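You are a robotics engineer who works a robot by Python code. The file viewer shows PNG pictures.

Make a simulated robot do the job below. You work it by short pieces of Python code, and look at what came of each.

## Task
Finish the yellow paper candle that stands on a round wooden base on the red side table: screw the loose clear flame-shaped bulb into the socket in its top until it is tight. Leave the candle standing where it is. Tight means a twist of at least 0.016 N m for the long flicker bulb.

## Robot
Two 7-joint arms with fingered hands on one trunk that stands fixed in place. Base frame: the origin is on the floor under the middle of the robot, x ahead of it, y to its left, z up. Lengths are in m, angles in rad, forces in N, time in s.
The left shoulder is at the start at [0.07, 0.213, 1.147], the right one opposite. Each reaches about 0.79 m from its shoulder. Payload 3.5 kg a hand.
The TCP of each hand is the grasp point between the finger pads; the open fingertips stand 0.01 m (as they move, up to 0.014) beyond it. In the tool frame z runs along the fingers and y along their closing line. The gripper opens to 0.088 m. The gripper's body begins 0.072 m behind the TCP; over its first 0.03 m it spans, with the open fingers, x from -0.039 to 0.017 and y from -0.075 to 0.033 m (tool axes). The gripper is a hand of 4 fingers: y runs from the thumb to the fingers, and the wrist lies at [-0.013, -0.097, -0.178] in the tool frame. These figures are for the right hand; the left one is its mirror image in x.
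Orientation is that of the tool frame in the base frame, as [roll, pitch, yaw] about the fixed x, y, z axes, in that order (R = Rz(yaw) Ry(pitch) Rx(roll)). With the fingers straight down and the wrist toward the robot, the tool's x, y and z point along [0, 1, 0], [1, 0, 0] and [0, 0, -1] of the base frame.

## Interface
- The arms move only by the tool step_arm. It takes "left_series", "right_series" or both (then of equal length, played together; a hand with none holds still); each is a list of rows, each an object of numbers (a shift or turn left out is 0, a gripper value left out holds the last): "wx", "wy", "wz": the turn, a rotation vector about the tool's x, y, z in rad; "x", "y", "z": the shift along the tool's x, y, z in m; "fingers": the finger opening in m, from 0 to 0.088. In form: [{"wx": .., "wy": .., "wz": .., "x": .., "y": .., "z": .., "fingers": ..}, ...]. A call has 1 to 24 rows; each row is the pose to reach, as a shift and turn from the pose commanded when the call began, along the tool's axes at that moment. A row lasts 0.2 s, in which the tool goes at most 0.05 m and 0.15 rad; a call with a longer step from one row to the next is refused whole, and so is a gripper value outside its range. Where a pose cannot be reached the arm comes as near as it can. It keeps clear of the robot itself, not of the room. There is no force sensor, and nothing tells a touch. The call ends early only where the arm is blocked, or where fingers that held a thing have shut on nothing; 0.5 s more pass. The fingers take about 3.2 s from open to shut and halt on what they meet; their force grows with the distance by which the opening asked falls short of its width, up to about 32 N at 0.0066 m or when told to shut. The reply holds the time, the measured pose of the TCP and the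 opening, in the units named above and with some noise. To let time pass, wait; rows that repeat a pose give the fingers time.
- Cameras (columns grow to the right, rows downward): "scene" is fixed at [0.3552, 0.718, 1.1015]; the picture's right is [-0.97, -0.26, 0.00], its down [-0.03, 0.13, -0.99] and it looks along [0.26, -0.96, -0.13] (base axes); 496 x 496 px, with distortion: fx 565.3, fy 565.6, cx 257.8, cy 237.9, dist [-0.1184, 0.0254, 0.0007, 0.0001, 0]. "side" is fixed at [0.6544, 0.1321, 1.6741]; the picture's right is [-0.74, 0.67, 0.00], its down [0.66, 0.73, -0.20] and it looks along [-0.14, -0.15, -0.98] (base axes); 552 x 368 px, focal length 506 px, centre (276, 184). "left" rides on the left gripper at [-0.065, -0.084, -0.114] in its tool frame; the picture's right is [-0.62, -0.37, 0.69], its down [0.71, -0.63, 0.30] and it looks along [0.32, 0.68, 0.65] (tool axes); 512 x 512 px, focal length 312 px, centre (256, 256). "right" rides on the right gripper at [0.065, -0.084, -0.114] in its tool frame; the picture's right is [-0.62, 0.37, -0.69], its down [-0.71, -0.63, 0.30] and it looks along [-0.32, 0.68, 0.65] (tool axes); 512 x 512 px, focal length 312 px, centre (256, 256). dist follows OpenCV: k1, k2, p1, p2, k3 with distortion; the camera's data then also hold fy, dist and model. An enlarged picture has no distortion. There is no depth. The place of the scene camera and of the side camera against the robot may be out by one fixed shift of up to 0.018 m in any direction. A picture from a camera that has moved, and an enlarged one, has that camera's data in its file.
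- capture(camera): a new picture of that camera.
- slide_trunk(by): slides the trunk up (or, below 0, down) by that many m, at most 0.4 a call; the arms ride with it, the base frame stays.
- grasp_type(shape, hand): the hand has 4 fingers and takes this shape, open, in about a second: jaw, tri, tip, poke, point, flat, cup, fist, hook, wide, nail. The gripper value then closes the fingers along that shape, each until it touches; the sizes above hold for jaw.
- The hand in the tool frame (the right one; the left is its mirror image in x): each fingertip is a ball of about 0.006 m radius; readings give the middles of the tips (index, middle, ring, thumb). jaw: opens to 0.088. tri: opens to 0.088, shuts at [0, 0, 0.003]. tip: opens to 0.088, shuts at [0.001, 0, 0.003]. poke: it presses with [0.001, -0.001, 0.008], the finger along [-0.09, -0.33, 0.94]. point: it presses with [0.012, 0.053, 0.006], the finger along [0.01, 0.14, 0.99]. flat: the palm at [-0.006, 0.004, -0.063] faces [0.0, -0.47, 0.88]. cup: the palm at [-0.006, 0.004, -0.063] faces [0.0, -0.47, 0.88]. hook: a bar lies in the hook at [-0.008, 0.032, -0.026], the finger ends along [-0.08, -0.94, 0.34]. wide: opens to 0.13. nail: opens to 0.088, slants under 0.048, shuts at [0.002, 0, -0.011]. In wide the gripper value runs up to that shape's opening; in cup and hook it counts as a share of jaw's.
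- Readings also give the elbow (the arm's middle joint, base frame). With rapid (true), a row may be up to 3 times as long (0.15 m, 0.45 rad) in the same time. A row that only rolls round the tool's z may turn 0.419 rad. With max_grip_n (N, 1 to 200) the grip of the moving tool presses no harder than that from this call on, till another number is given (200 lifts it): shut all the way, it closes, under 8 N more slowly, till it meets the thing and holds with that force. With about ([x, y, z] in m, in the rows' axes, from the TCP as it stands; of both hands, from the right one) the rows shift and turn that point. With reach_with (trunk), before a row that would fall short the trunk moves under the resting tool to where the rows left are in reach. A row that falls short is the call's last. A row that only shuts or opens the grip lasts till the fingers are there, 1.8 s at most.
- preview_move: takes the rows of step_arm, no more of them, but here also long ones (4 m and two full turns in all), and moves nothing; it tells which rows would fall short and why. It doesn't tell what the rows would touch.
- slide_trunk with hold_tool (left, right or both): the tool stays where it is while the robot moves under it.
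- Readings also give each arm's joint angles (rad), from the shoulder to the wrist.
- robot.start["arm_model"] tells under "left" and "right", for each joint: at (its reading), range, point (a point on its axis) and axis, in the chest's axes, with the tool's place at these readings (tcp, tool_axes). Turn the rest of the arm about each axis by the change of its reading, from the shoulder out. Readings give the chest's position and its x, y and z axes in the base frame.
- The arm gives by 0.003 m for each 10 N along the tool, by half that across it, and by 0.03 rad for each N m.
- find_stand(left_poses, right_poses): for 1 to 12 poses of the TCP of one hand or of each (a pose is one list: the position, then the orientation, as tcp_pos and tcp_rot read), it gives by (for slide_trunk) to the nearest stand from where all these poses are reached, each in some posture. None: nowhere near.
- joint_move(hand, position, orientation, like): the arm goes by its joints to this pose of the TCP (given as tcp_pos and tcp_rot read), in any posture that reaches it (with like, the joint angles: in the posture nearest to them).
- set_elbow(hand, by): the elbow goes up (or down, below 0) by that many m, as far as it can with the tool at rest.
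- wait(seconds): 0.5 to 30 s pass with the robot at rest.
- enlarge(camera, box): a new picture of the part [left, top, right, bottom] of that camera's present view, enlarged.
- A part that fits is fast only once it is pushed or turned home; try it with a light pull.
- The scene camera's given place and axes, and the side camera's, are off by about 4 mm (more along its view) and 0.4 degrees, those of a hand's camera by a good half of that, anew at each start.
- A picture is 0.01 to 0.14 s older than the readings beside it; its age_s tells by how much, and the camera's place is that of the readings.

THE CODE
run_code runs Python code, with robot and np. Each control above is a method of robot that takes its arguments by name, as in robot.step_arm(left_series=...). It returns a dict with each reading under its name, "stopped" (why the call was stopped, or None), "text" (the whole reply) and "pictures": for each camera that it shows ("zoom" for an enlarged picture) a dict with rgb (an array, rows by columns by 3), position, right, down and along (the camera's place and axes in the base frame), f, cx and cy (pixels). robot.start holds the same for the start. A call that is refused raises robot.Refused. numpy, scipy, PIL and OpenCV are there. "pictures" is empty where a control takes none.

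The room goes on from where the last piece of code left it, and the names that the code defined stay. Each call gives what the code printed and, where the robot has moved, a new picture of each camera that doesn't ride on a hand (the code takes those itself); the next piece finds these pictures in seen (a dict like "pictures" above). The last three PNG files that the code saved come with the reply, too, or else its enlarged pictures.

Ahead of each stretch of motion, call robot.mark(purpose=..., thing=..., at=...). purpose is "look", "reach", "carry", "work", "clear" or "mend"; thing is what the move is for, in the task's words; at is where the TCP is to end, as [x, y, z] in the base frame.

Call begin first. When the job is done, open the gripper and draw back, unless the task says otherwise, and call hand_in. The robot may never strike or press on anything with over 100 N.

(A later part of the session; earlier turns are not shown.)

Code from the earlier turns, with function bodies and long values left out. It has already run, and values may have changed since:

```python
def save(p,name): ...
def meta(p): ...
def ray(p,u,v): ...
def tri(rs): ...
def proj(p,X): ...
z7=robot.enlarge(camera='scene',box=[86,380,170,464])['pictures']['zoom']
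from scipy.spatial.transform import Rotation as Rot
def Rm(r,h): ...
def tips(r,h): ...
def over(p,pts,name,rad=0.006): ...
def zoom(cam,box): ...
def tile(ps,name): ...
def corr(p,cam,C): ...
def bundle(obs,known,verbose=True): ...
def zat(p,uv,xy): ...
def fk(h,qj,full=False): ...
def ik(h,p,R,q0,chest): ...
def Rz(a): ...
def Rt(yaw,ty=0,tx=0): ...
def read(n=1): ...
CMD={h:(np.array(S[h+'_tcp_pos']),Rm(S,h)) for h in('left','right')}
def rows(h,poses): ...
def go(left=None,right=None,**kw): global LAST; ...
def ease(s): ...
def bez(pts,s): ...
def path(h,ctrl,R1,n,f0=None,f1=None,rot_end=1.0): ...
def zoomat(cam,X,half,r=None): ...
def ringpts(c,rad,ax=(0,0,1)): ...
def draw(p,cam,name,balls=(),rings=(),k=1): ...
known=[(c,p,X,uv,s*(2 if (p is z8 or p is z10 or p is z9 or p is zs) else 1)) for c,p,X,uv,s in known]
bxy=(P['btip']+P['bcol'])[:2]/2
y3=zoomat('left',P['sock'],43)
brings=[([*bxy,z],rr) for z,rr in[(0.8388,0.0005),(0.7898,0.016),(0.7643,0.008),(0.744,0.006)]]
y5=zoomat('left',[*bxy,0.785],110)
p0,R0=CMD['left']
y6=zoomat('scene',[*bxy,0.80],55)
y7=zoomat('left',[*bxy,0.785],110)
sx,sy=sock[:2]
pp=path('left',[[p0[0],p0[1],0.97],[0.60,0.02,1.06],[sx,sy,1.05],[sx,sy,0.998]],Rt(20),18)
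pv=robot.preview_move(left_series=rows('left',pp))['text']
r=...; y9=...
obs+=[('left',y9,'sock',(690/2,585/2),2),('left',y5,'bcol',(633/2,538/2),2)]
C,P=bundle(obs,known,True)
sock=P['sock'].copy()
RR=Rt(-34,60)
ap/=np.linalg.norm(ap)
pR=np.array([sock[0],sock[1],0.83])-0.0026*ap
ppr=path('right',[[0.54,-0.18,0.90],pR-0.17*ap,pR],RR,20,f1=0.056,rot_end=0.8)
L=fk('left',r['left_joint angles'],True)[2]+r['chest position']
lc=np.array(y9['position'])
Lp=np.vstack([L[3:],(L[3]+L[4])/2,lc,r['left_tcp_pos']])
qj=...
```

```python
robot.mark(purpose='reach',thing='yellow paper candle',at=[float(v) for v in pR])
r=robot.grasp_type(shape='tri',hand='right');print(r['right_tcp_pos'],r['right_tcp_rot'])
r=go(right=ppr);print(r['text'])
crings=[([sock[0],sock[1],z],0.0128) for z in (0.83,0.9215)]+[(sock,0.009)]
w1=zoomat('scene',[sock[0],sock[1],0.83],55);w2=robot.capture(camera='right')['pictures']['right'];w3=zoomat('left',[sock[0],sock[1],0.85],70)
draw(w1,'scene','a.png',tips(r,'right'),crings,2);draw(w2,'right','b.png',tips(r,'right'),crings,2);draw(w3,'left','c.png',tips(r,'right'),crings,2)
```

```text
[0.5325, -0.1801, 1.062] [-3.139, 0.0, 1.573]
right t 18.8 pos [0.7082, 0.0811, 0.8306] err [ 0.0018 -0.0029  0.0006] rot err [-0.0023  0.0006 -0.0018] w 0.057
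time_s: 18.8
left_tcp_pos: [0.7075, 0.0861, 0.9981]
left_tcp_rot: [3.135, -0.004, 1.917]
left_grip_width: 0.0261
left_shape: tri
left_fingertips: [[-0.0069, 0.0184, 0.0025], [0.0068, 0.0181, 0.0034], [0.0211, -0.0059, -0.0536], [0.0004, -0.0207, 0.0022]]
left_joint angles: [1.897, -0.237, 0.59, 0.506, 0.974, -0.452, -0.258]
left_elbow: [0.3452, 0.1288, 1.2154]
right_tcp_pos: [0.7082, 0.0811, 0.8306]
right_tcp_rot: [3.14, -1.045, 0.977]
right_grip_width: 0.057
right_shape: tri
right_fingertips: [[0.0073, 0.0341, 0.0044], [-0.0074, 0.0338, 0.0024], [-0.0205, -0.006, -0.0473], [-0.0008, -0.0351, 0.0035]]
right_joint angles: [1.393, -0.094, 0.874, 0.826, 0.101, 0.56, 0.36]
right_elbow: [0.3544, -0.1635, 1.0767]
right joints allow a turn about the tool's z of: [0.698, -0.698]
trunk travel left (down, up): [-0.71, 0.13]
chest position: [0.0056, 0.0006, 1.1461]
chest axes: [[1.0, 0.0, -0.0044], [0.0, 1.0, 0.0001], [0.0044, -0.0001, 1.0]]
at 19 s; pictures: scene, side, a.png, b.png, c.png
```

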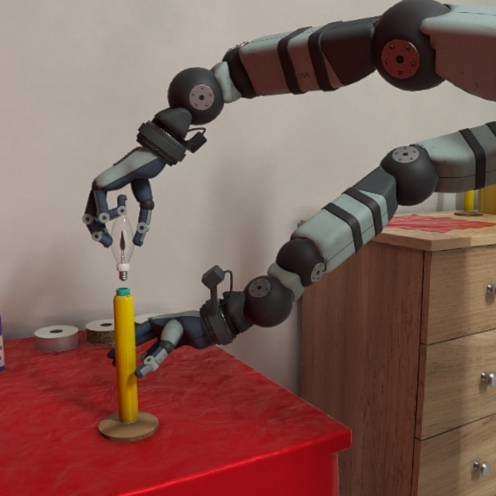

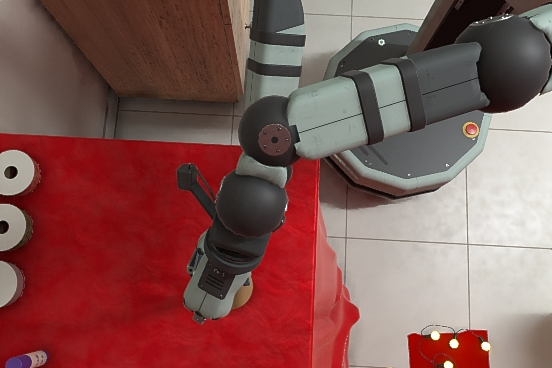

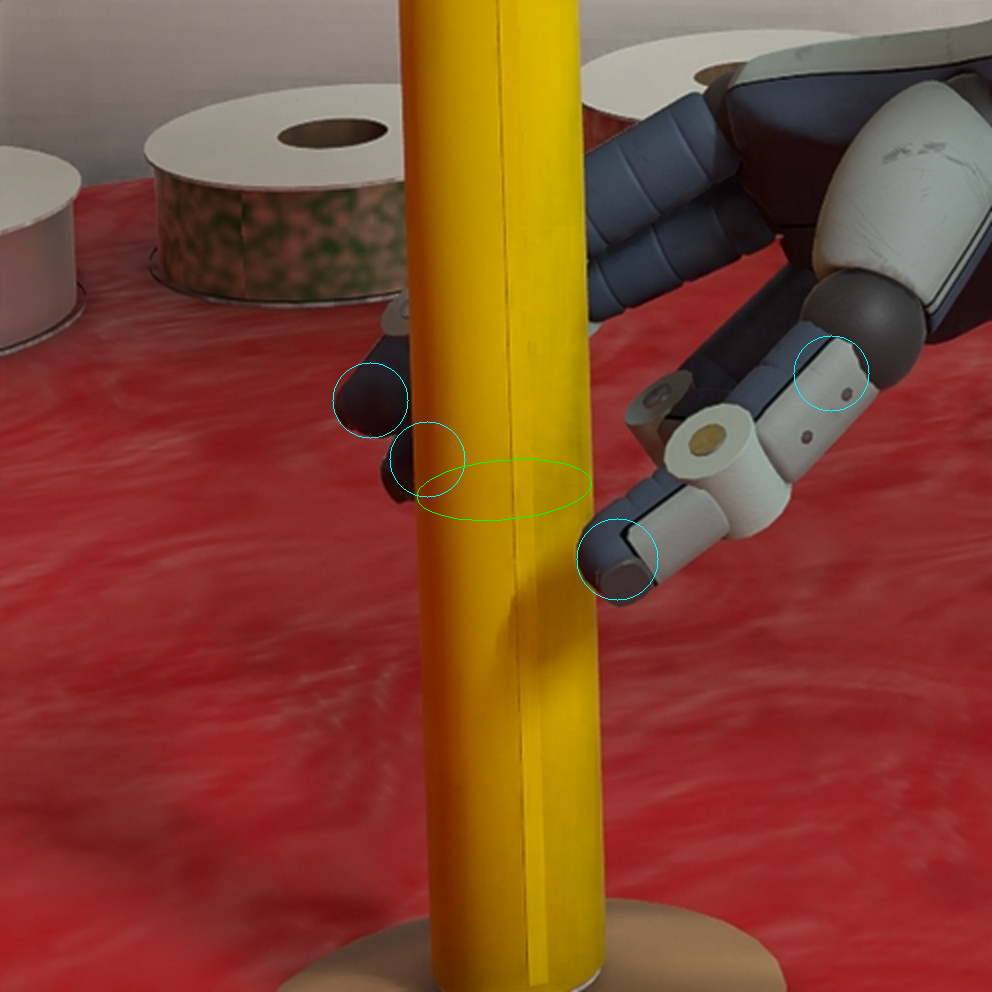

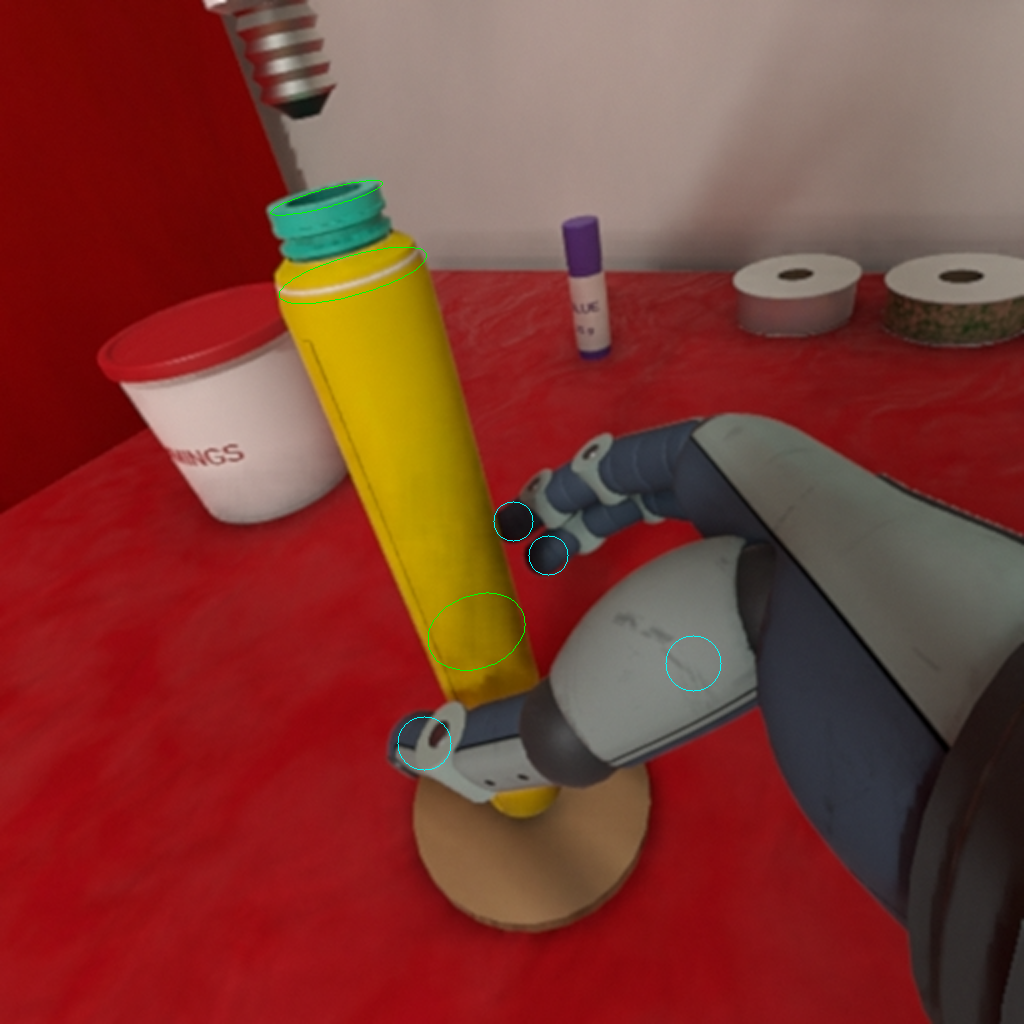

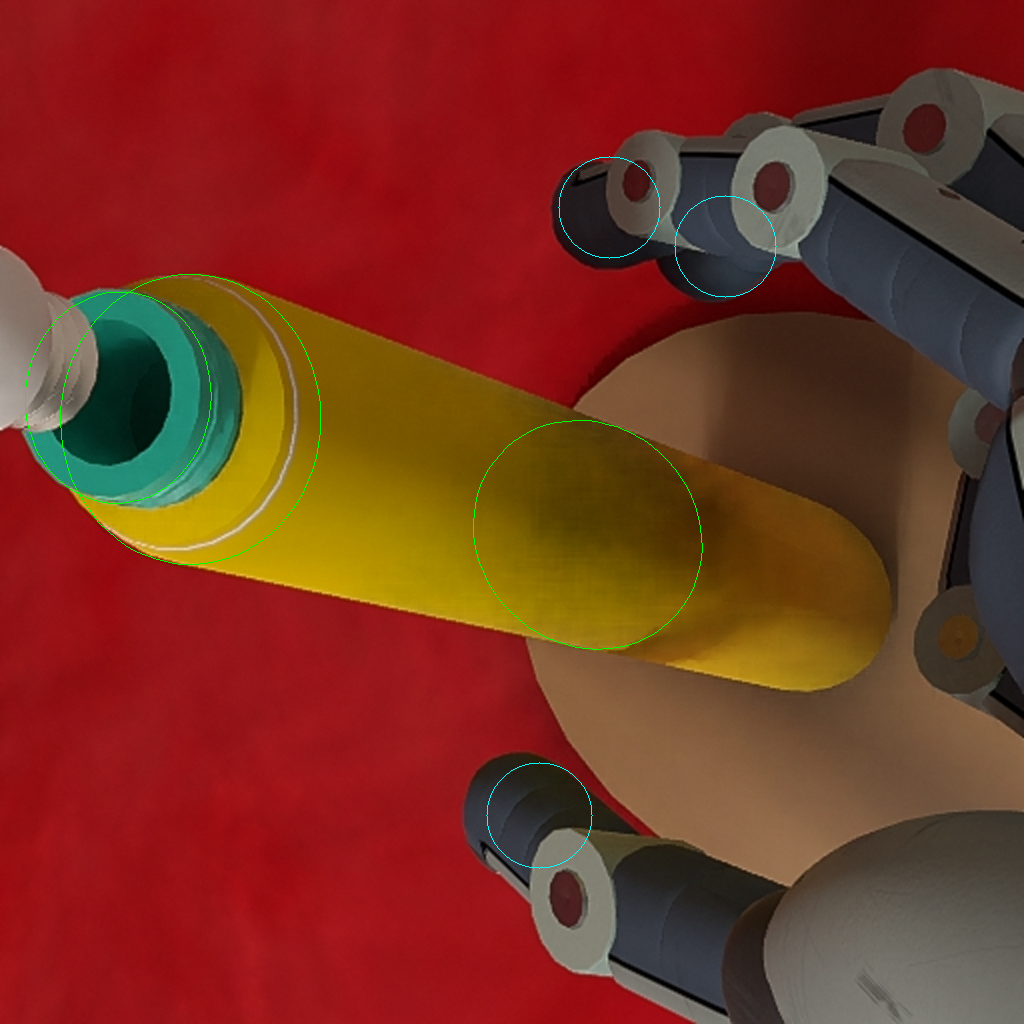

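```python
pR2=pR-0.0026*RR[:,1]+0.0005*ap
r=go(right=[(pR2,RR,0.048),(pR2,RR,0.0)],max_grip_n=6)
print(r['right_fingertips'],r['left_tcp_pos'])
def views(tag=''):
    a=zoomat('scene',[sock[0],sock[1],0.962],42);b=zoom('right',[70,0,230,160]);c=zoomat('left',[sock[0],sock[1],0.955],75)
    return a,b,c
v1=views()
for p,cam,n in zip(v1,('scene','right','left'),'abc'): draw(p,cam,n+'.png',(),[(sock,0.009)],2)
```

```text
right t 21.3 pos [0.7059, 0.0834, 0.8312] err [ 0.0013 -0.0025  0.0012] rot err [-0.0023  0.0006 -0.0018] w 0.0201
[[0.0067, 0.0152, 0.0032], [-0.0078, 0.0154, 0.0026], [-0.0209, -0.0073, -0.0497], [0.0, -0.0194, 0.0036]] [0.7076, 0.0862, 0.9981]
at 21 s; pictures: scene, side, a.png, b.png, c.png
```

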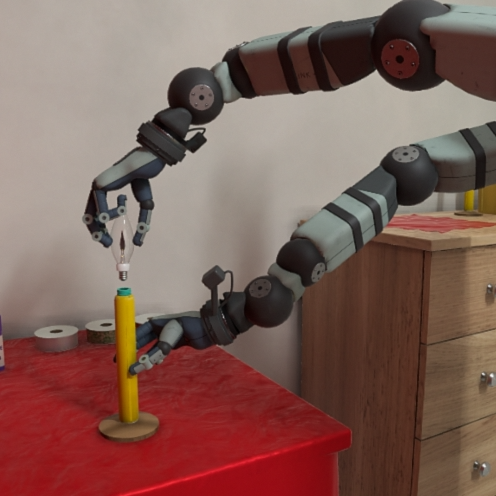

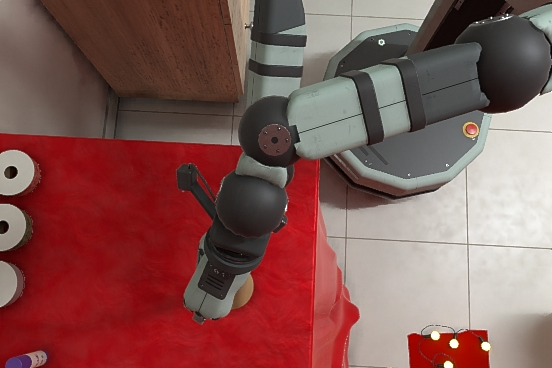

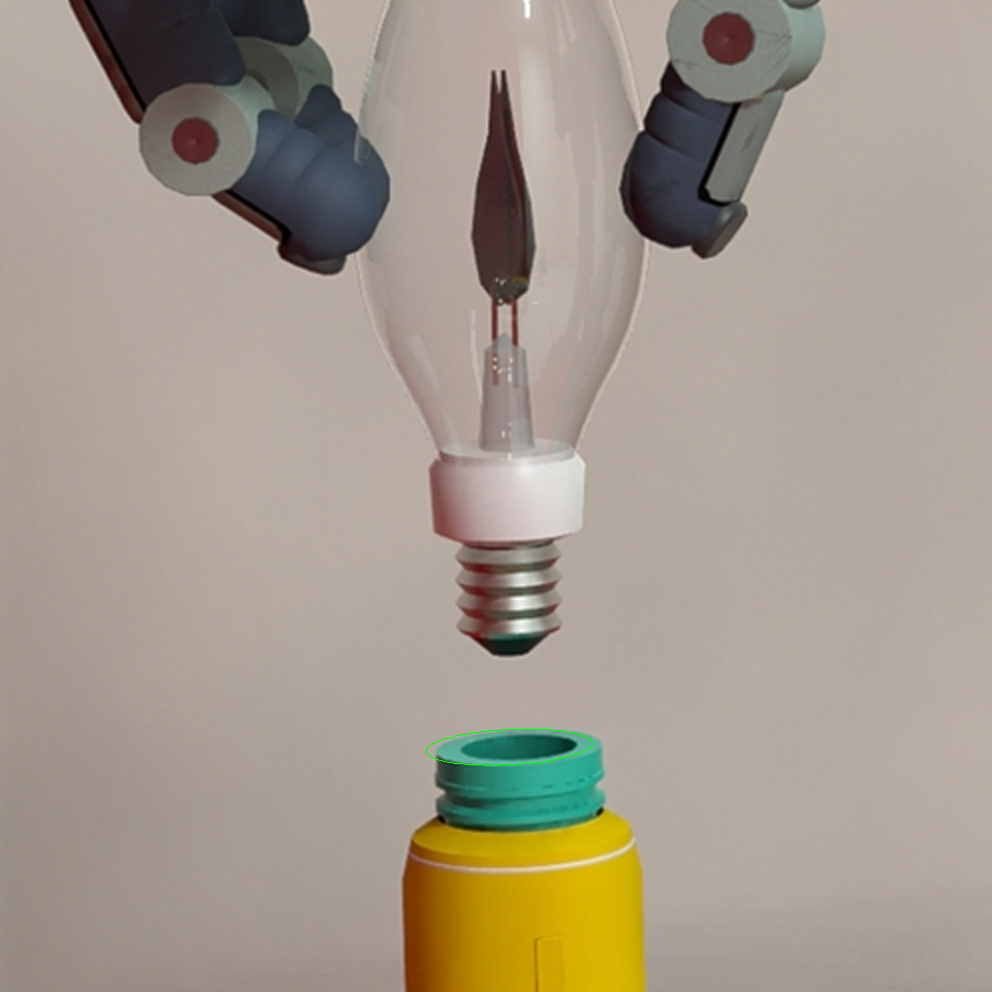

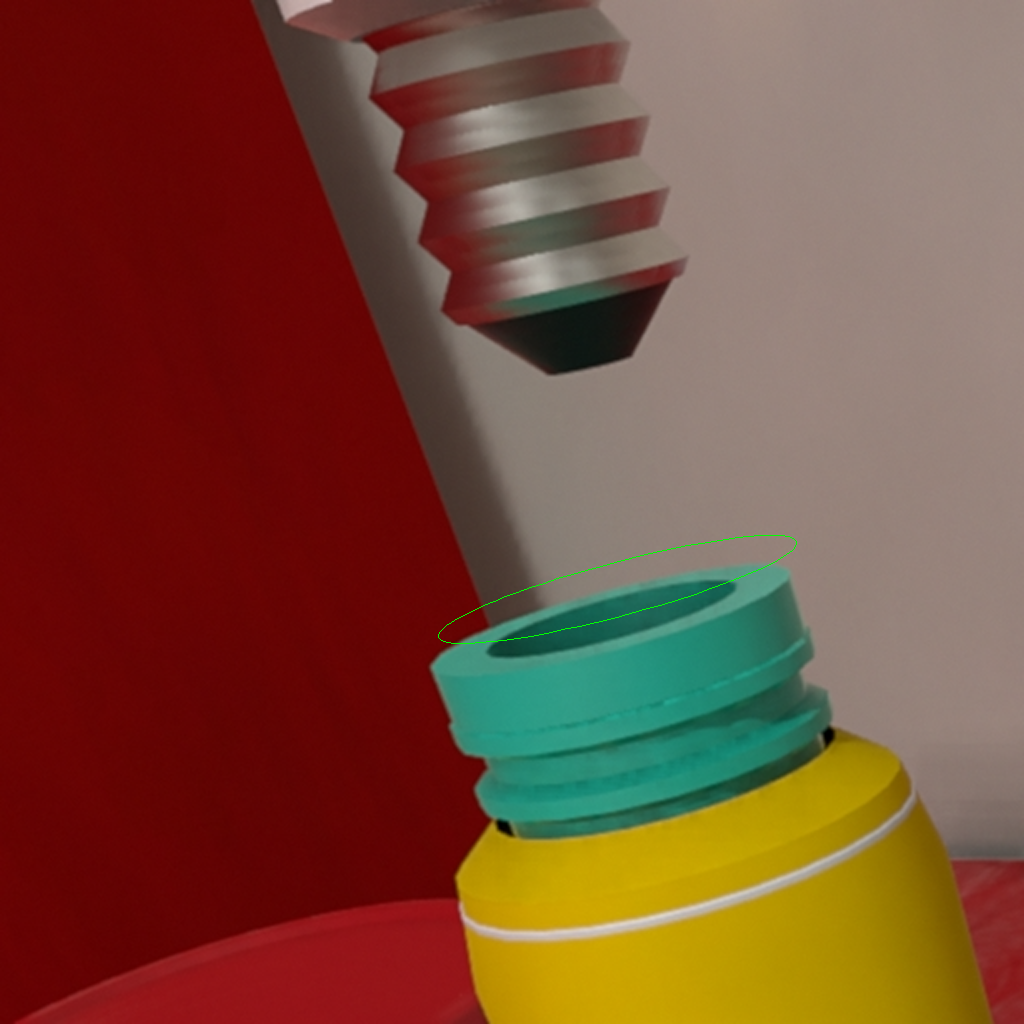

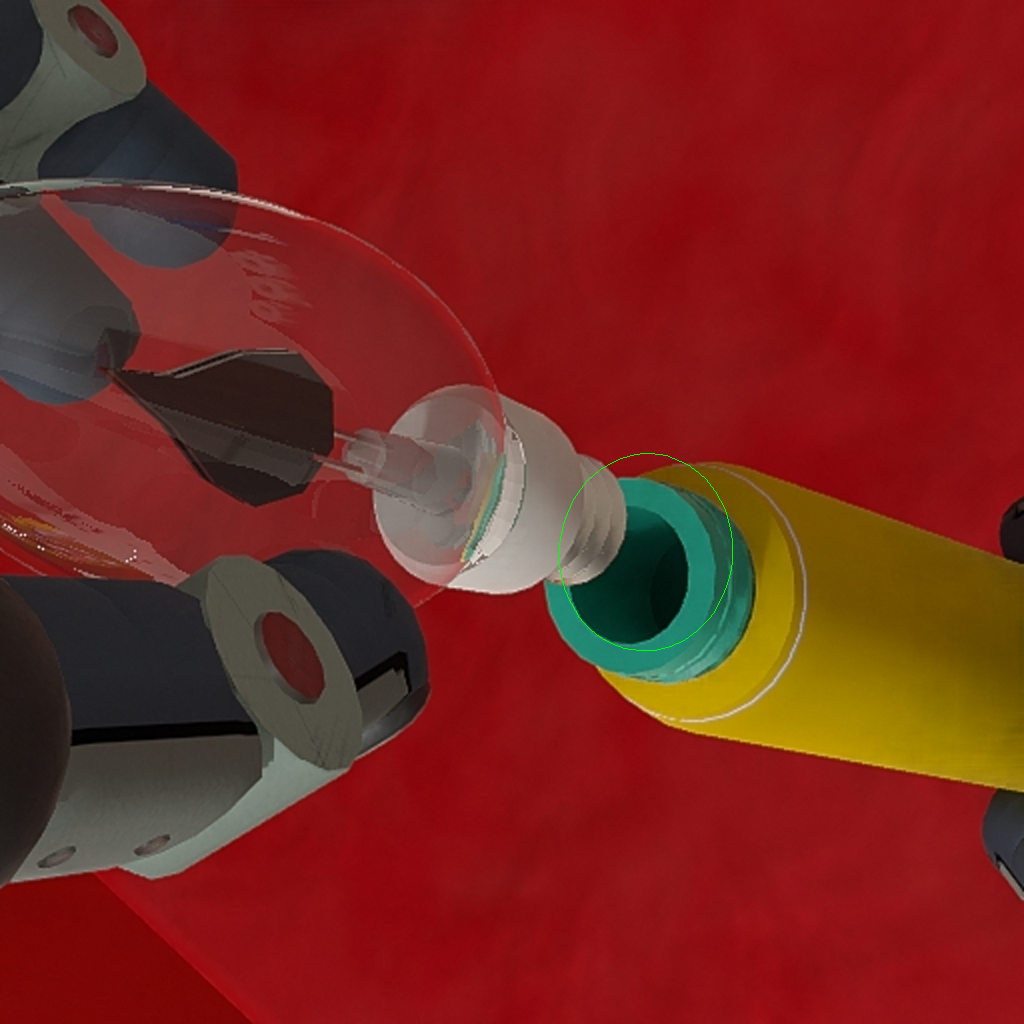

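```python
def rr(p,cam,u,v,k=2): return ray(corr(p,cam,C),u/k,v/k)
a,b,c=v1
s3=tri([rr(a,'scene',519,747),rr(b,'right',611,619),rr(c,'left',631,575)]);print(s3)
s2=tri([rr(a,'scene',519,747),rr(b,'right',611,619)]);print(s2)
cb=tri([rr(a,'scene',510,653),rr(b,'right',593,366)]);print('capbot',cb,cb[0]-s2[0])
ct=tri([rr(a,'scene',509.5,627),rr(b,'right',565,284)]);print('thread4',ct,ct[0]-s2[0])
c1=tri([rr(a,'scene',508,556),rr(b,'right',500,70)]);print('thread1',c1,c1[0]-s2[0])
sl=tri([rr(a,'scene',519,747),rr(c,'left',631,575)]);print(sl)
ft=tri([rr(a,'scene',499,71),rr(c,'left',106,368)]);print('flame',ft,ft[0]-sl[0])
co=tri([rr(a,'scene',507,452),rr(c,'left',456,484)]);print('collar',co,co[0]-sl[0])
w4=zoom('scene',[86,380,170,464]);tile([z7,w4],'a.png')
```

```text
(array([0.7061, 0.0873, 0.9333]), [array([ 0.    , -0.0001,  0.0005]), array([-0.0001, -0.0005, -0.0008]), array([0.    , 0.0006, 0.0003])])
(array([0.7063, 0.0868, 0.933 ]), [array([ 0.0001, -0.0001,  0.0006]), array([-0.0001,  0.0001, -0.0006])])
capbot (array([0.7087, 0.0839, 0.9429]), [array([ 0.    , -0.0001,  0.0006]), array([-0.    ,  0.0001, -0.0006])]) [ 0.0024 -0.0028  0.0099]
thread4 (array([0.7086, 0.084 , 0.946 ]), [array([ 0.    , -0.0001,  0.0005]), array([-0.    ,  0.0001, -0.0005])]) [ 0.0023 -0.0027  0.013 ]
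thread1 (array([0.7087, 0.0838, 0.954 ]), [array([-0.    , -0.0001,  0.0006]), array([ 0.    ,  0.0001, -0.0006])]) [ 0.0024 -0.0029  0.0209]
(array([0.7059, 0.0877, 0.9339]), [array([-0.0001, -0.    , -0.    ]), array([0.0001, 0.    , 0.    ])])
flame (array([0.7081, 0.0834, 1.0088]), [array([0.0001, 0.    , 0.0001]), array([-0.0001, -0.    , -0.0001])]) [ 0.0022 -0.0043  0.0749]
collar (array([0.7079, 0.0843, 0.9663]), [array([0.0002, 0.0001, 0.0001]), array([-0.0002, -0.0001, -0.0001])]) [ 0.002  -0.0035  0.0323]
at 21 s; pictures: a.png
```

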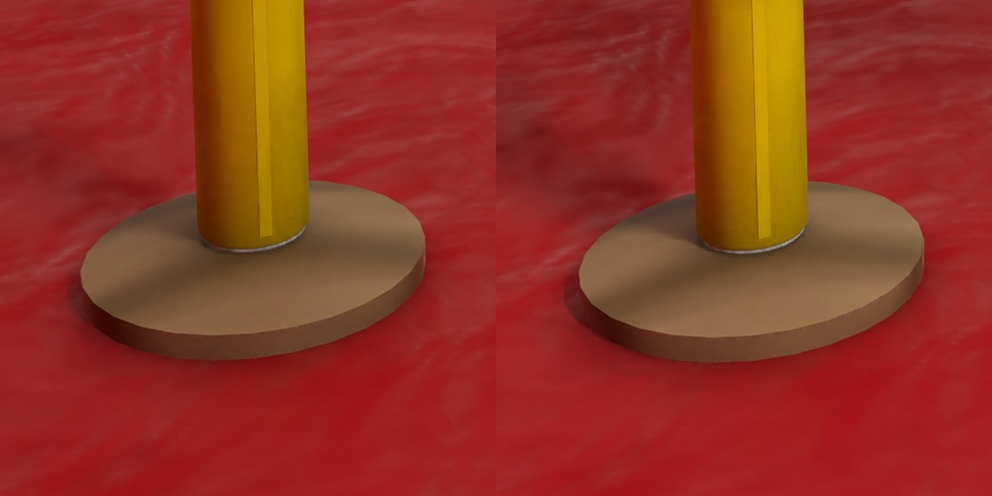

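```python
sock0=sock.copy();sock=s3[0].copy()
p0,R0=CMD['left']
R1=Rot.from_rotvec([-0.012,0,0]).as_matrix()@R0
p1=p0+[-0.0022,0.0036,-0.010]
robot.mark(purpose='carry',thing='clear flame-shaped bulb',at=[float(v) for v in p1])
r=go(left=path('left',[p1+[0,0,0.007],p1],R1,4))
def show(v,k=2):
    for p,cam,n in zip(v,('scene','right','left'),'abc'): draw(p,cam,n+'.png',(),(),k)
v2=views();show(v2)
```

```text
left t 23.1 pos [0.7045, 0.0886, 0.9887] err [-0.0019 -0.0008  0.0007] rot err [-0.0038  0.0023 -0.0009] w 0.0261
at 23 s; pictures: scene, side, a.png, b.png, c.png
```

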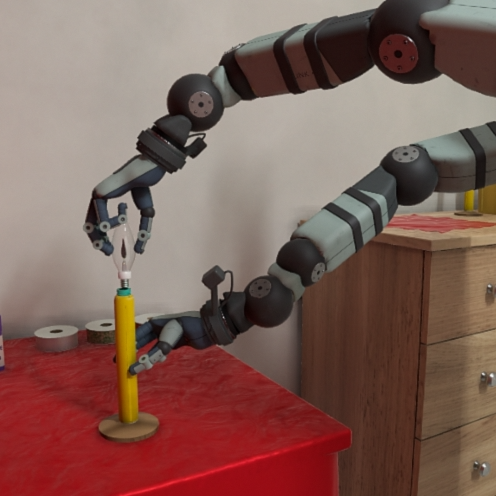

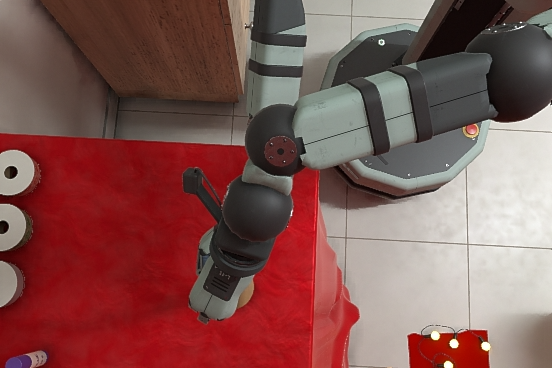

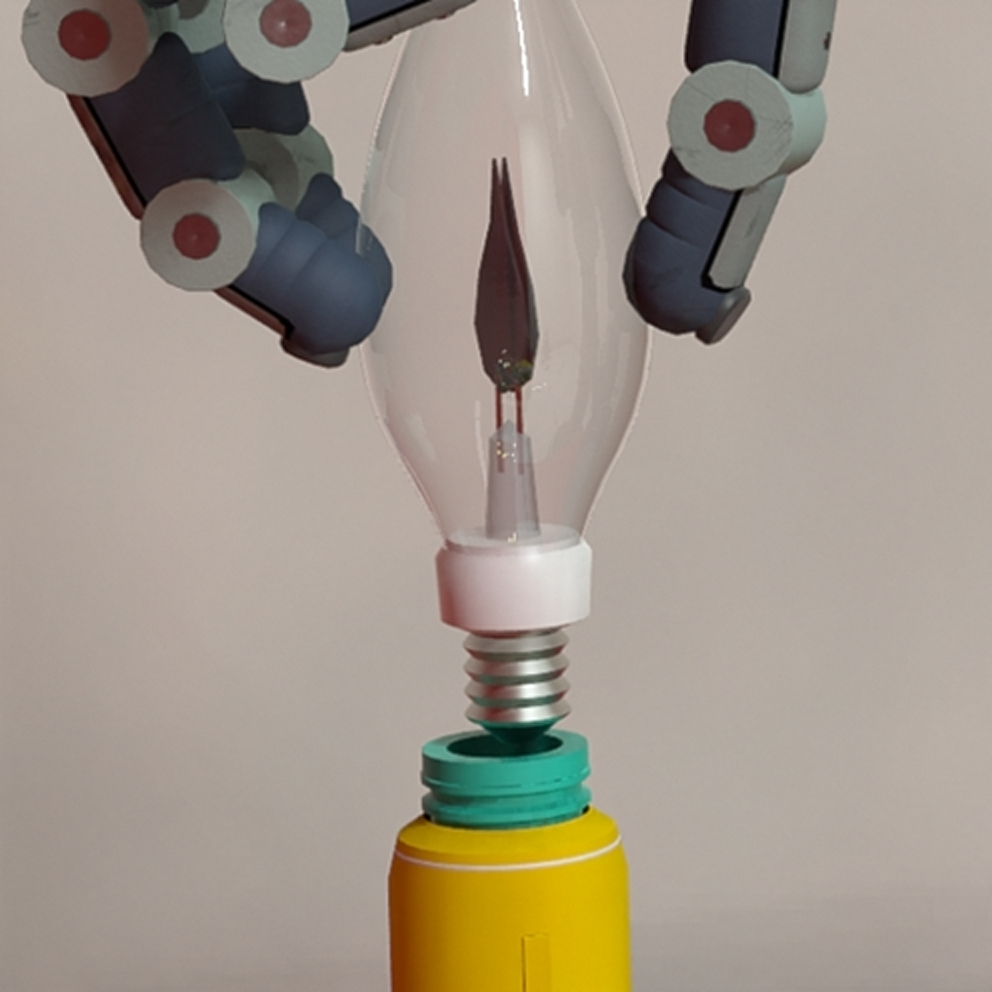

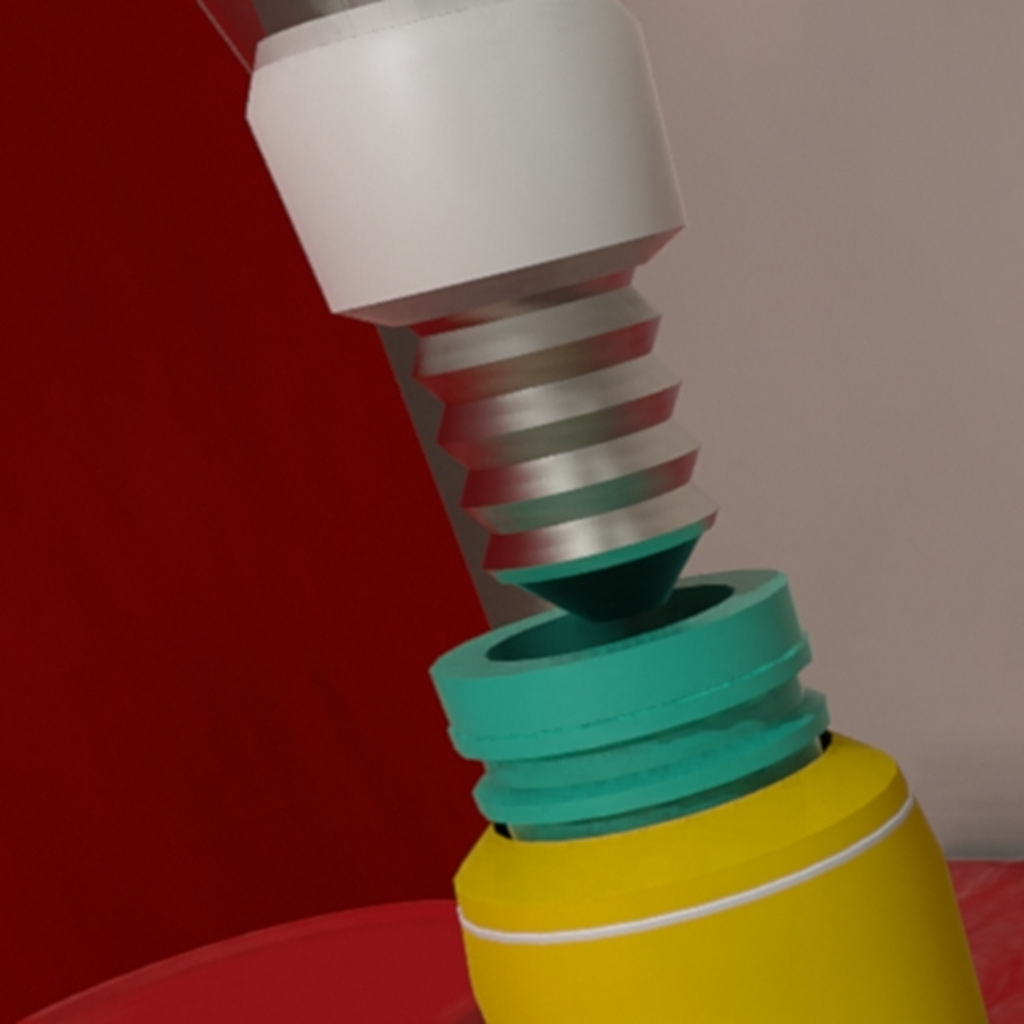

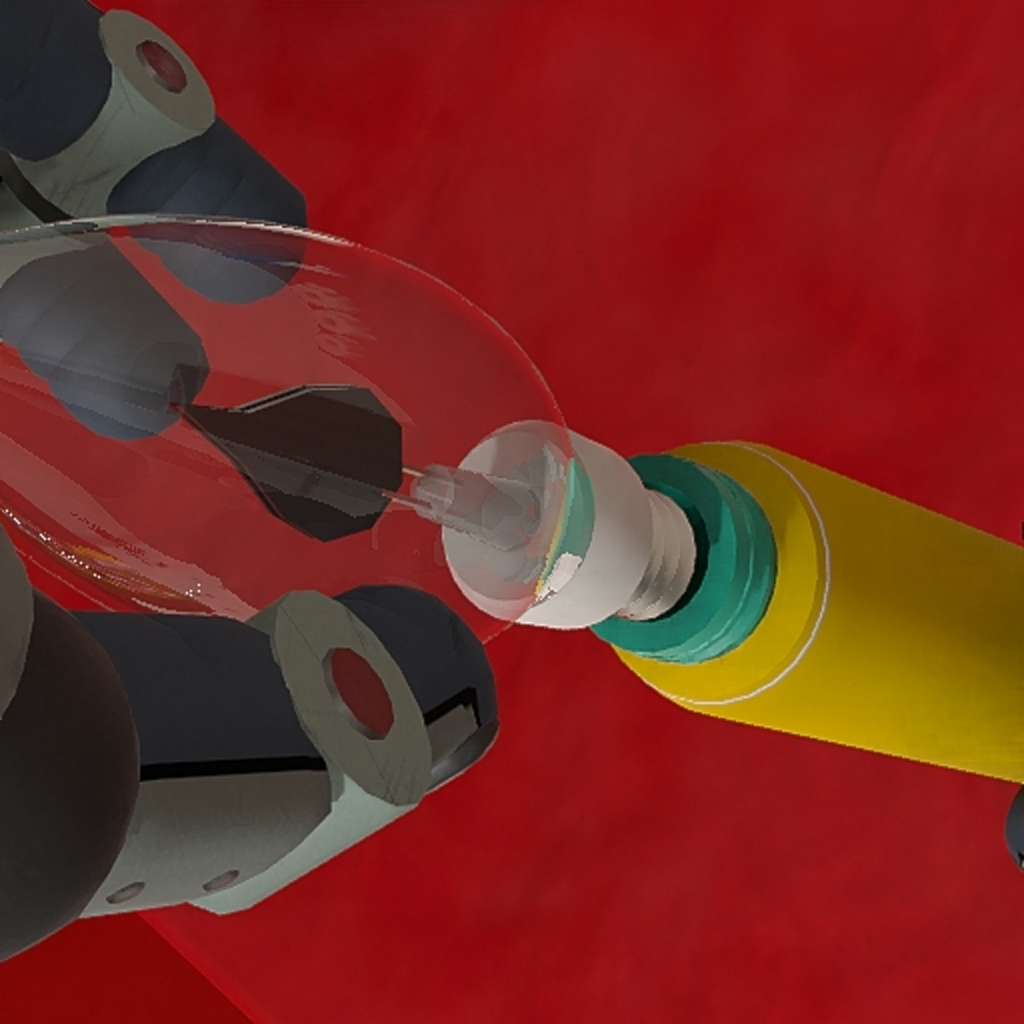

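```python
a,b,c=v2
s2=tri([rr(a,'scene',504,745),rr(b,'right',609,623)]);print(s2)
ct=tri([rr(a,'scene',518.5,712),rr(b,'right',600.5,538)]);print('thread4',ct[0]-s2[0])
cb=tri([rr(a,'scene',515.5,620),rr(b,'right',508,269)]);print('collar bot',cb[0]-s2[0])
cu=tri([rr(a,'scene',514.5,553),rr(b,'right',446,71)]);print('collar up',cu[0]-s2[0])
sl=tri([rr(a,'scene',504,745),rr(c,'left',650,553)]);print(sl)
ft=tri([rr(a,'scene',499,158),rr(c,'left',176,405)]);print('flame',ft[0]-sl[0])
co=tri([rr(a,'scene',514,540),rr(c,'left',524,521)]);print('collar',co[0]-sl[0])
print(r['text'])
```

```text
(array([0.7066, 0.087 , 0.9329]), [array([ 0.0001, -0.0001,  0.0006]), array([-0.0001,  0.0001, -0.0006])])
thread4 [-0.0013 -0.001   0.0036]
collar bot [-0.0013 -0.0009  0.0142]
collar up [-0.0012 -0.0011  0.0214]
(array([0.7063, 0.0872, 0.9335]), [array([0.0002, 0.0001, 0.0001]), array([-0.0002, -0.0001, -0.0001])])
flame [-0.0008 -0.0014  0.0655]
collar [-0.0014 -0.0013  0.0229]
time_s: 23.1
left_tcp_pos: [0.7045, 0.0886, 0.9887]
left_tcp_rot: [-3.134, 0.014, 1.919]
left_grip_width: 0.0261
left_shape: tri
left_fingertips: [[-0.0069, 0.0184, 0.0025], [0.0068, 0.0181, 0.0034], [0.0211, -0.0059, -0.0536], [0.0004, -0.0207, 0.0022]]
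left_joint angles: [1.909, -0.188, 0.654, 0.586, 0.97, -0.384, -0.25]
left_elbow: [0.3481, 0.1383, 1.2166]
right_tcp_pos: [0.7059, 0.0835, 0.8313]
right_tcp_rot: [3.14, -1.045, 0.977]
right_grip_width: 0.0181
right_shape: tri
right_fingertips: [[0.0059, 0.0147, 0.0045], [-0.007, 0.0149, 0.0047], [-0.0211, -0.0046, -0.0552], [0.0, -0.0194, 0.0036]]
right_joint angles: [1.395, -0.098, 0.878, 0.831, 0.105, 0.565, 0.36]
right_elbow: [0.3538, -0.1589, 1.078]
left joints allow a turn about the tool's z of: [1.222, -0.175]
trunk travel left (down, up): [-0.71, 0.13]
chest position: [0.0057, 0.0008, 1.1461]
chest axes: [[1.0, 0.0, -0.0045], [0.0, 1.0, -0.0001], [0.0045, 0.0001, 1.0]]
at 23 s; pictures: none, as the robot has not moved
```

```python
p0,R0=CMD['left']
p1=p0+[0.0012,0.0010,-0.007]
robot.mark(purpose='carry',thing='clear flame-shaped bulb',at=[float(v) for v in p1])
r=go(left=[(p1+[0,0,dz],R0,None) for dz in (0.006,0.004,0.002,0)])
print(r['left_fingertips'],r['right_fingertips'])
v3=views();show(v3)
```

```text
left t 24.3 pos [0.7054, 0.0889, 0.9835] err [-0.0022 -0.0015  0.0025] rot err [-0.0038  0.0023 -0.0009] w 0.0262
[[-0.0069, 0.0184, 0.0025], [0.0068, 0.0181, 0.0034], [0.0211, -0.0059, -0.0536], [0.0004, -0.0207, 0.0022]] [[0.0074, 0.014, 0.0046], [-0.0082, 0.0141, 0.0027], [-0.0217, -0.0036, -0.0543], [0.0009, -0.0188, 0.0031]]
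at 24 s; pictures: scene, side, a.png, b.png, c.png
```

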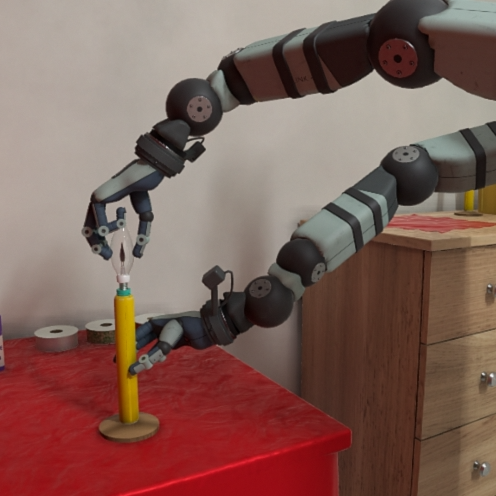

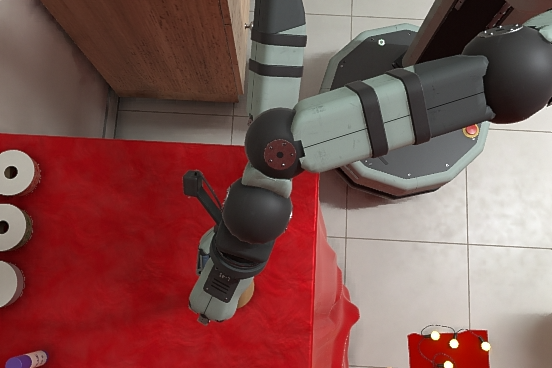

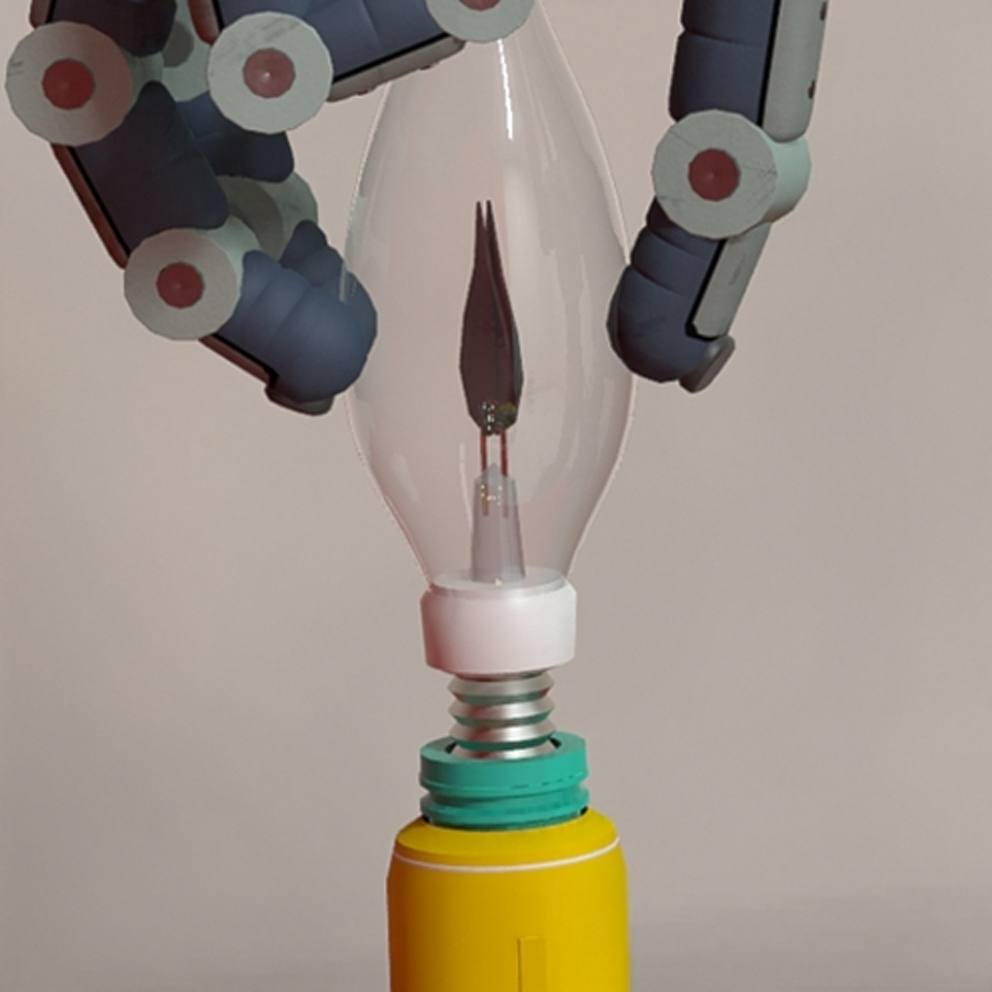

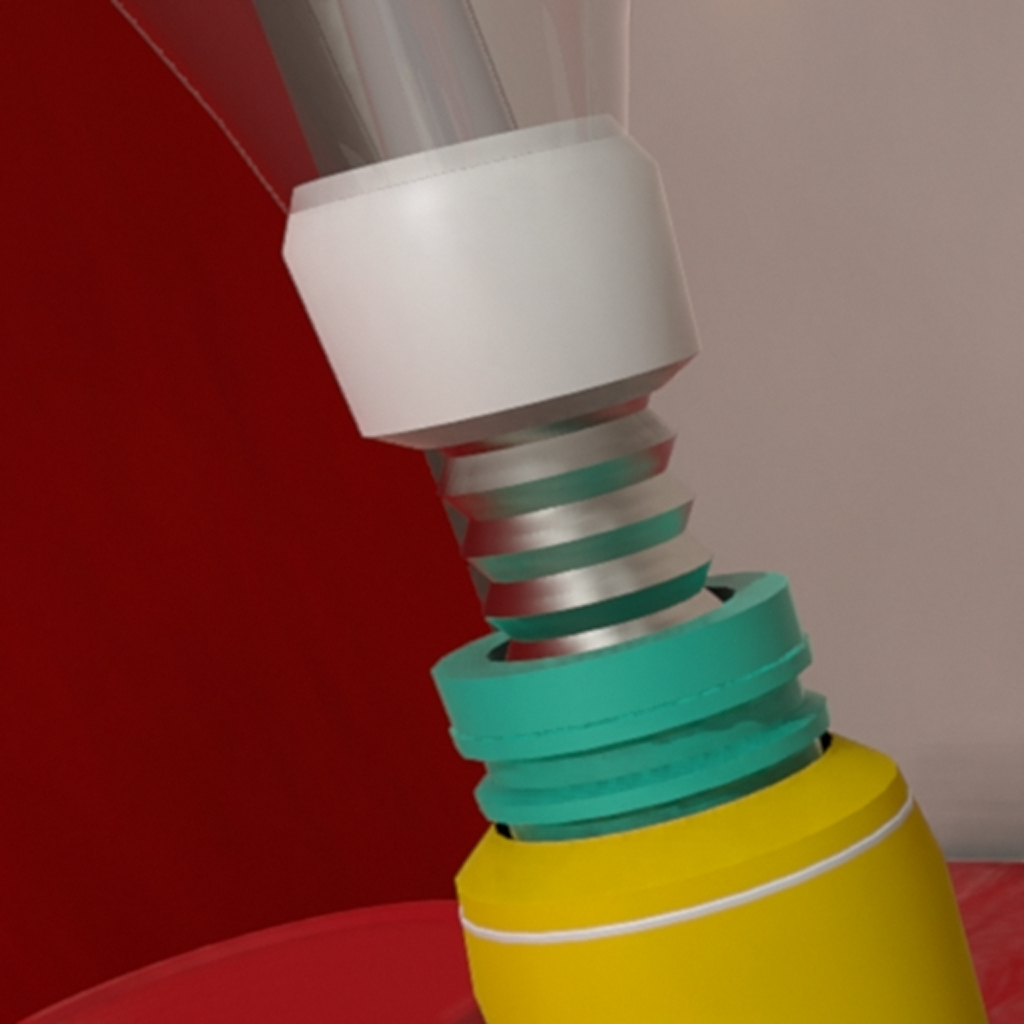

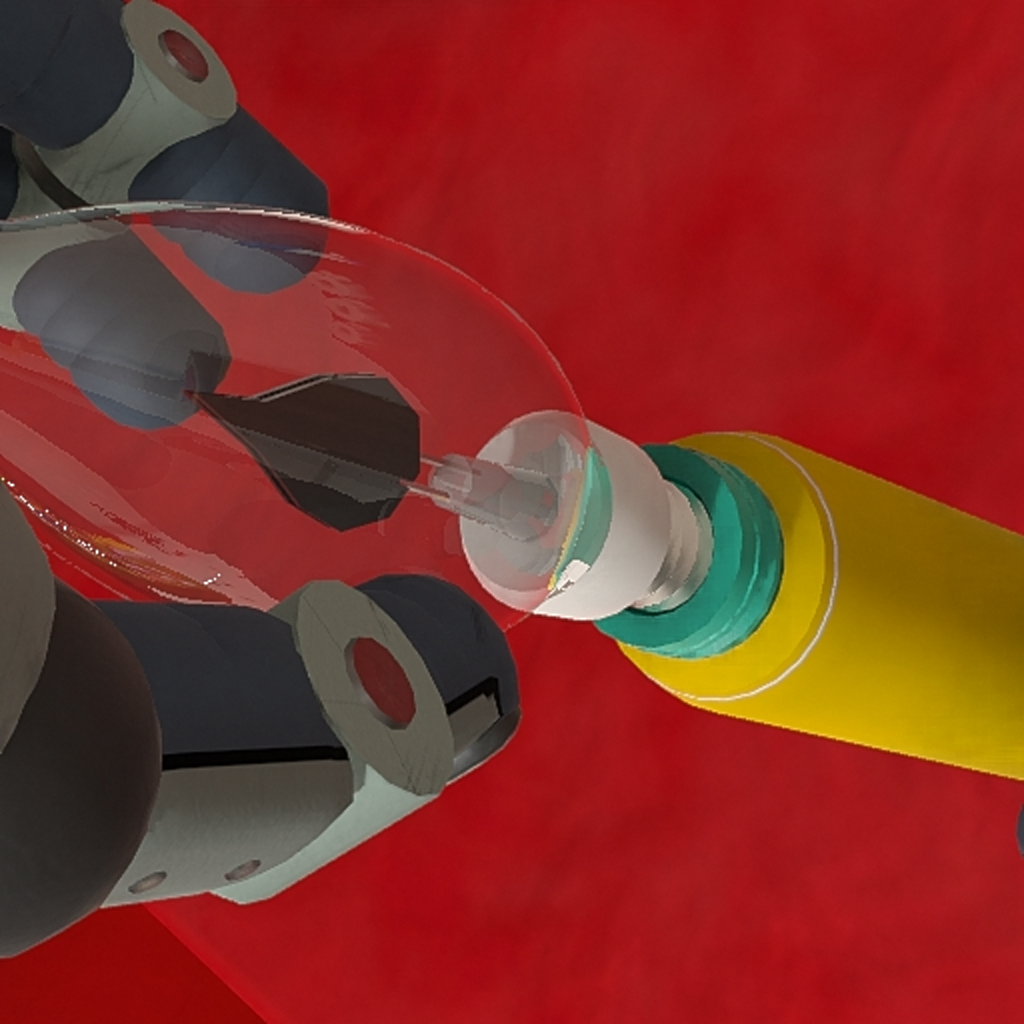

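```python
p0,R0=CMD['left']
off=np.array([-0.0012,-0.0005,0])
def prof(n):
    w=np.ones(n);w[0]=w[-1]=0.55
    return np.cumsum(w)/w.sum()
def turn(deg,dz=0.0,dxy=(0,0),f=None,start=None,n=None):
    p0,R0=start if start is not None else CMD['left']
    c=p0+R0@off
    n=n or int(np.ceil(abs(np.radians(deg))/0.147+0.9))
    out=[]
    for s in prof(n):
        R=Rz(np.radians(deg)*s)@R0
        out.append((c+np.array([dxy[0],dxy[1],dz])*s-R@off,R,f))
    return out
pp=turn(-66,dz=-0.0003)
pv=robot.preview_move(left_series=rows('left',pp))['text'];print(len(pp),pv)
if pv.startswith('every'):
    robot.mark(purpose='work',thing='clear flame-shaped bulb',at=[float(v) for v in pp[-1][0]])
    r=go(left=pp);print(r['text'])
    v4=views();show(v4)
```

```text
9 every row is in reach
left fingertips at the last pose, as now bent (base frame): [[0.715, 0.071, 0.978], [0.724, 0.082, 0.978], [0.72, 0.108, 1.034], [0.693, 0.104, 0.979]]
left t 26.4 pos [0.7075, 0.089, 0.9817] err [-0.0012 -0.0006  0.001 ] rot err [-0.0016 -0.0019 -0.0049] w 0.0264
time_s: 26.4
left_tcp_pos: [0.7075, 0.089, 0.9817]
left_tcp_rot: [-3.14, 0.011, 0.763]
left_grip_width: 0.0264
left_shape: tri
left_fingertips: [[-0.0069, 0.0184, 0.0025], [0.0068, 0.0181, 0.0034], [0.0211, -0.0059, -0.0536], [-0.0007, -0.0206, 0.001]]
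left_joint angles: [1.864, 0.079, 0.614, 0.614, 0.208, -0.817, -1.016]
left_elbow: [0.3584, 0.2241, 1.2101]
right_tcp_pos: [0.7054, 0.0839, 0.8314]
right_tcp_rot: [3.14, -1.045, 0.977]
right_grip_width: 0.0183
right_shape: tri
right_fingertips: [[0.0074, 0.014, 0.0046], [-0.0082, 0.0141, 0.0027], [-0.0217, -0.0036, -0.0543], [0.0009, -0.0188, 0.0031]]
right_joint angles: [1.395, -0.098, 0.876, 0.831, 0.105, 0.565, 0.36]
right_elbow: [0.3538, -0.1589, 1.078]
left joints allow a turn about the tool's z of: [0.175, -1.222]
trunk travel left (down, up): [-0.71, 0.13]
chest position: [0.0046, 0.0001, 1.1469]
chest axes: [[1.0, 0.0, -0.0041], [0.0, 1.0, -0.0004], [0.0041, 0.0004, 1.0]]
at 26 s; pictures: scene, side, a.png, b.png, c.png
```

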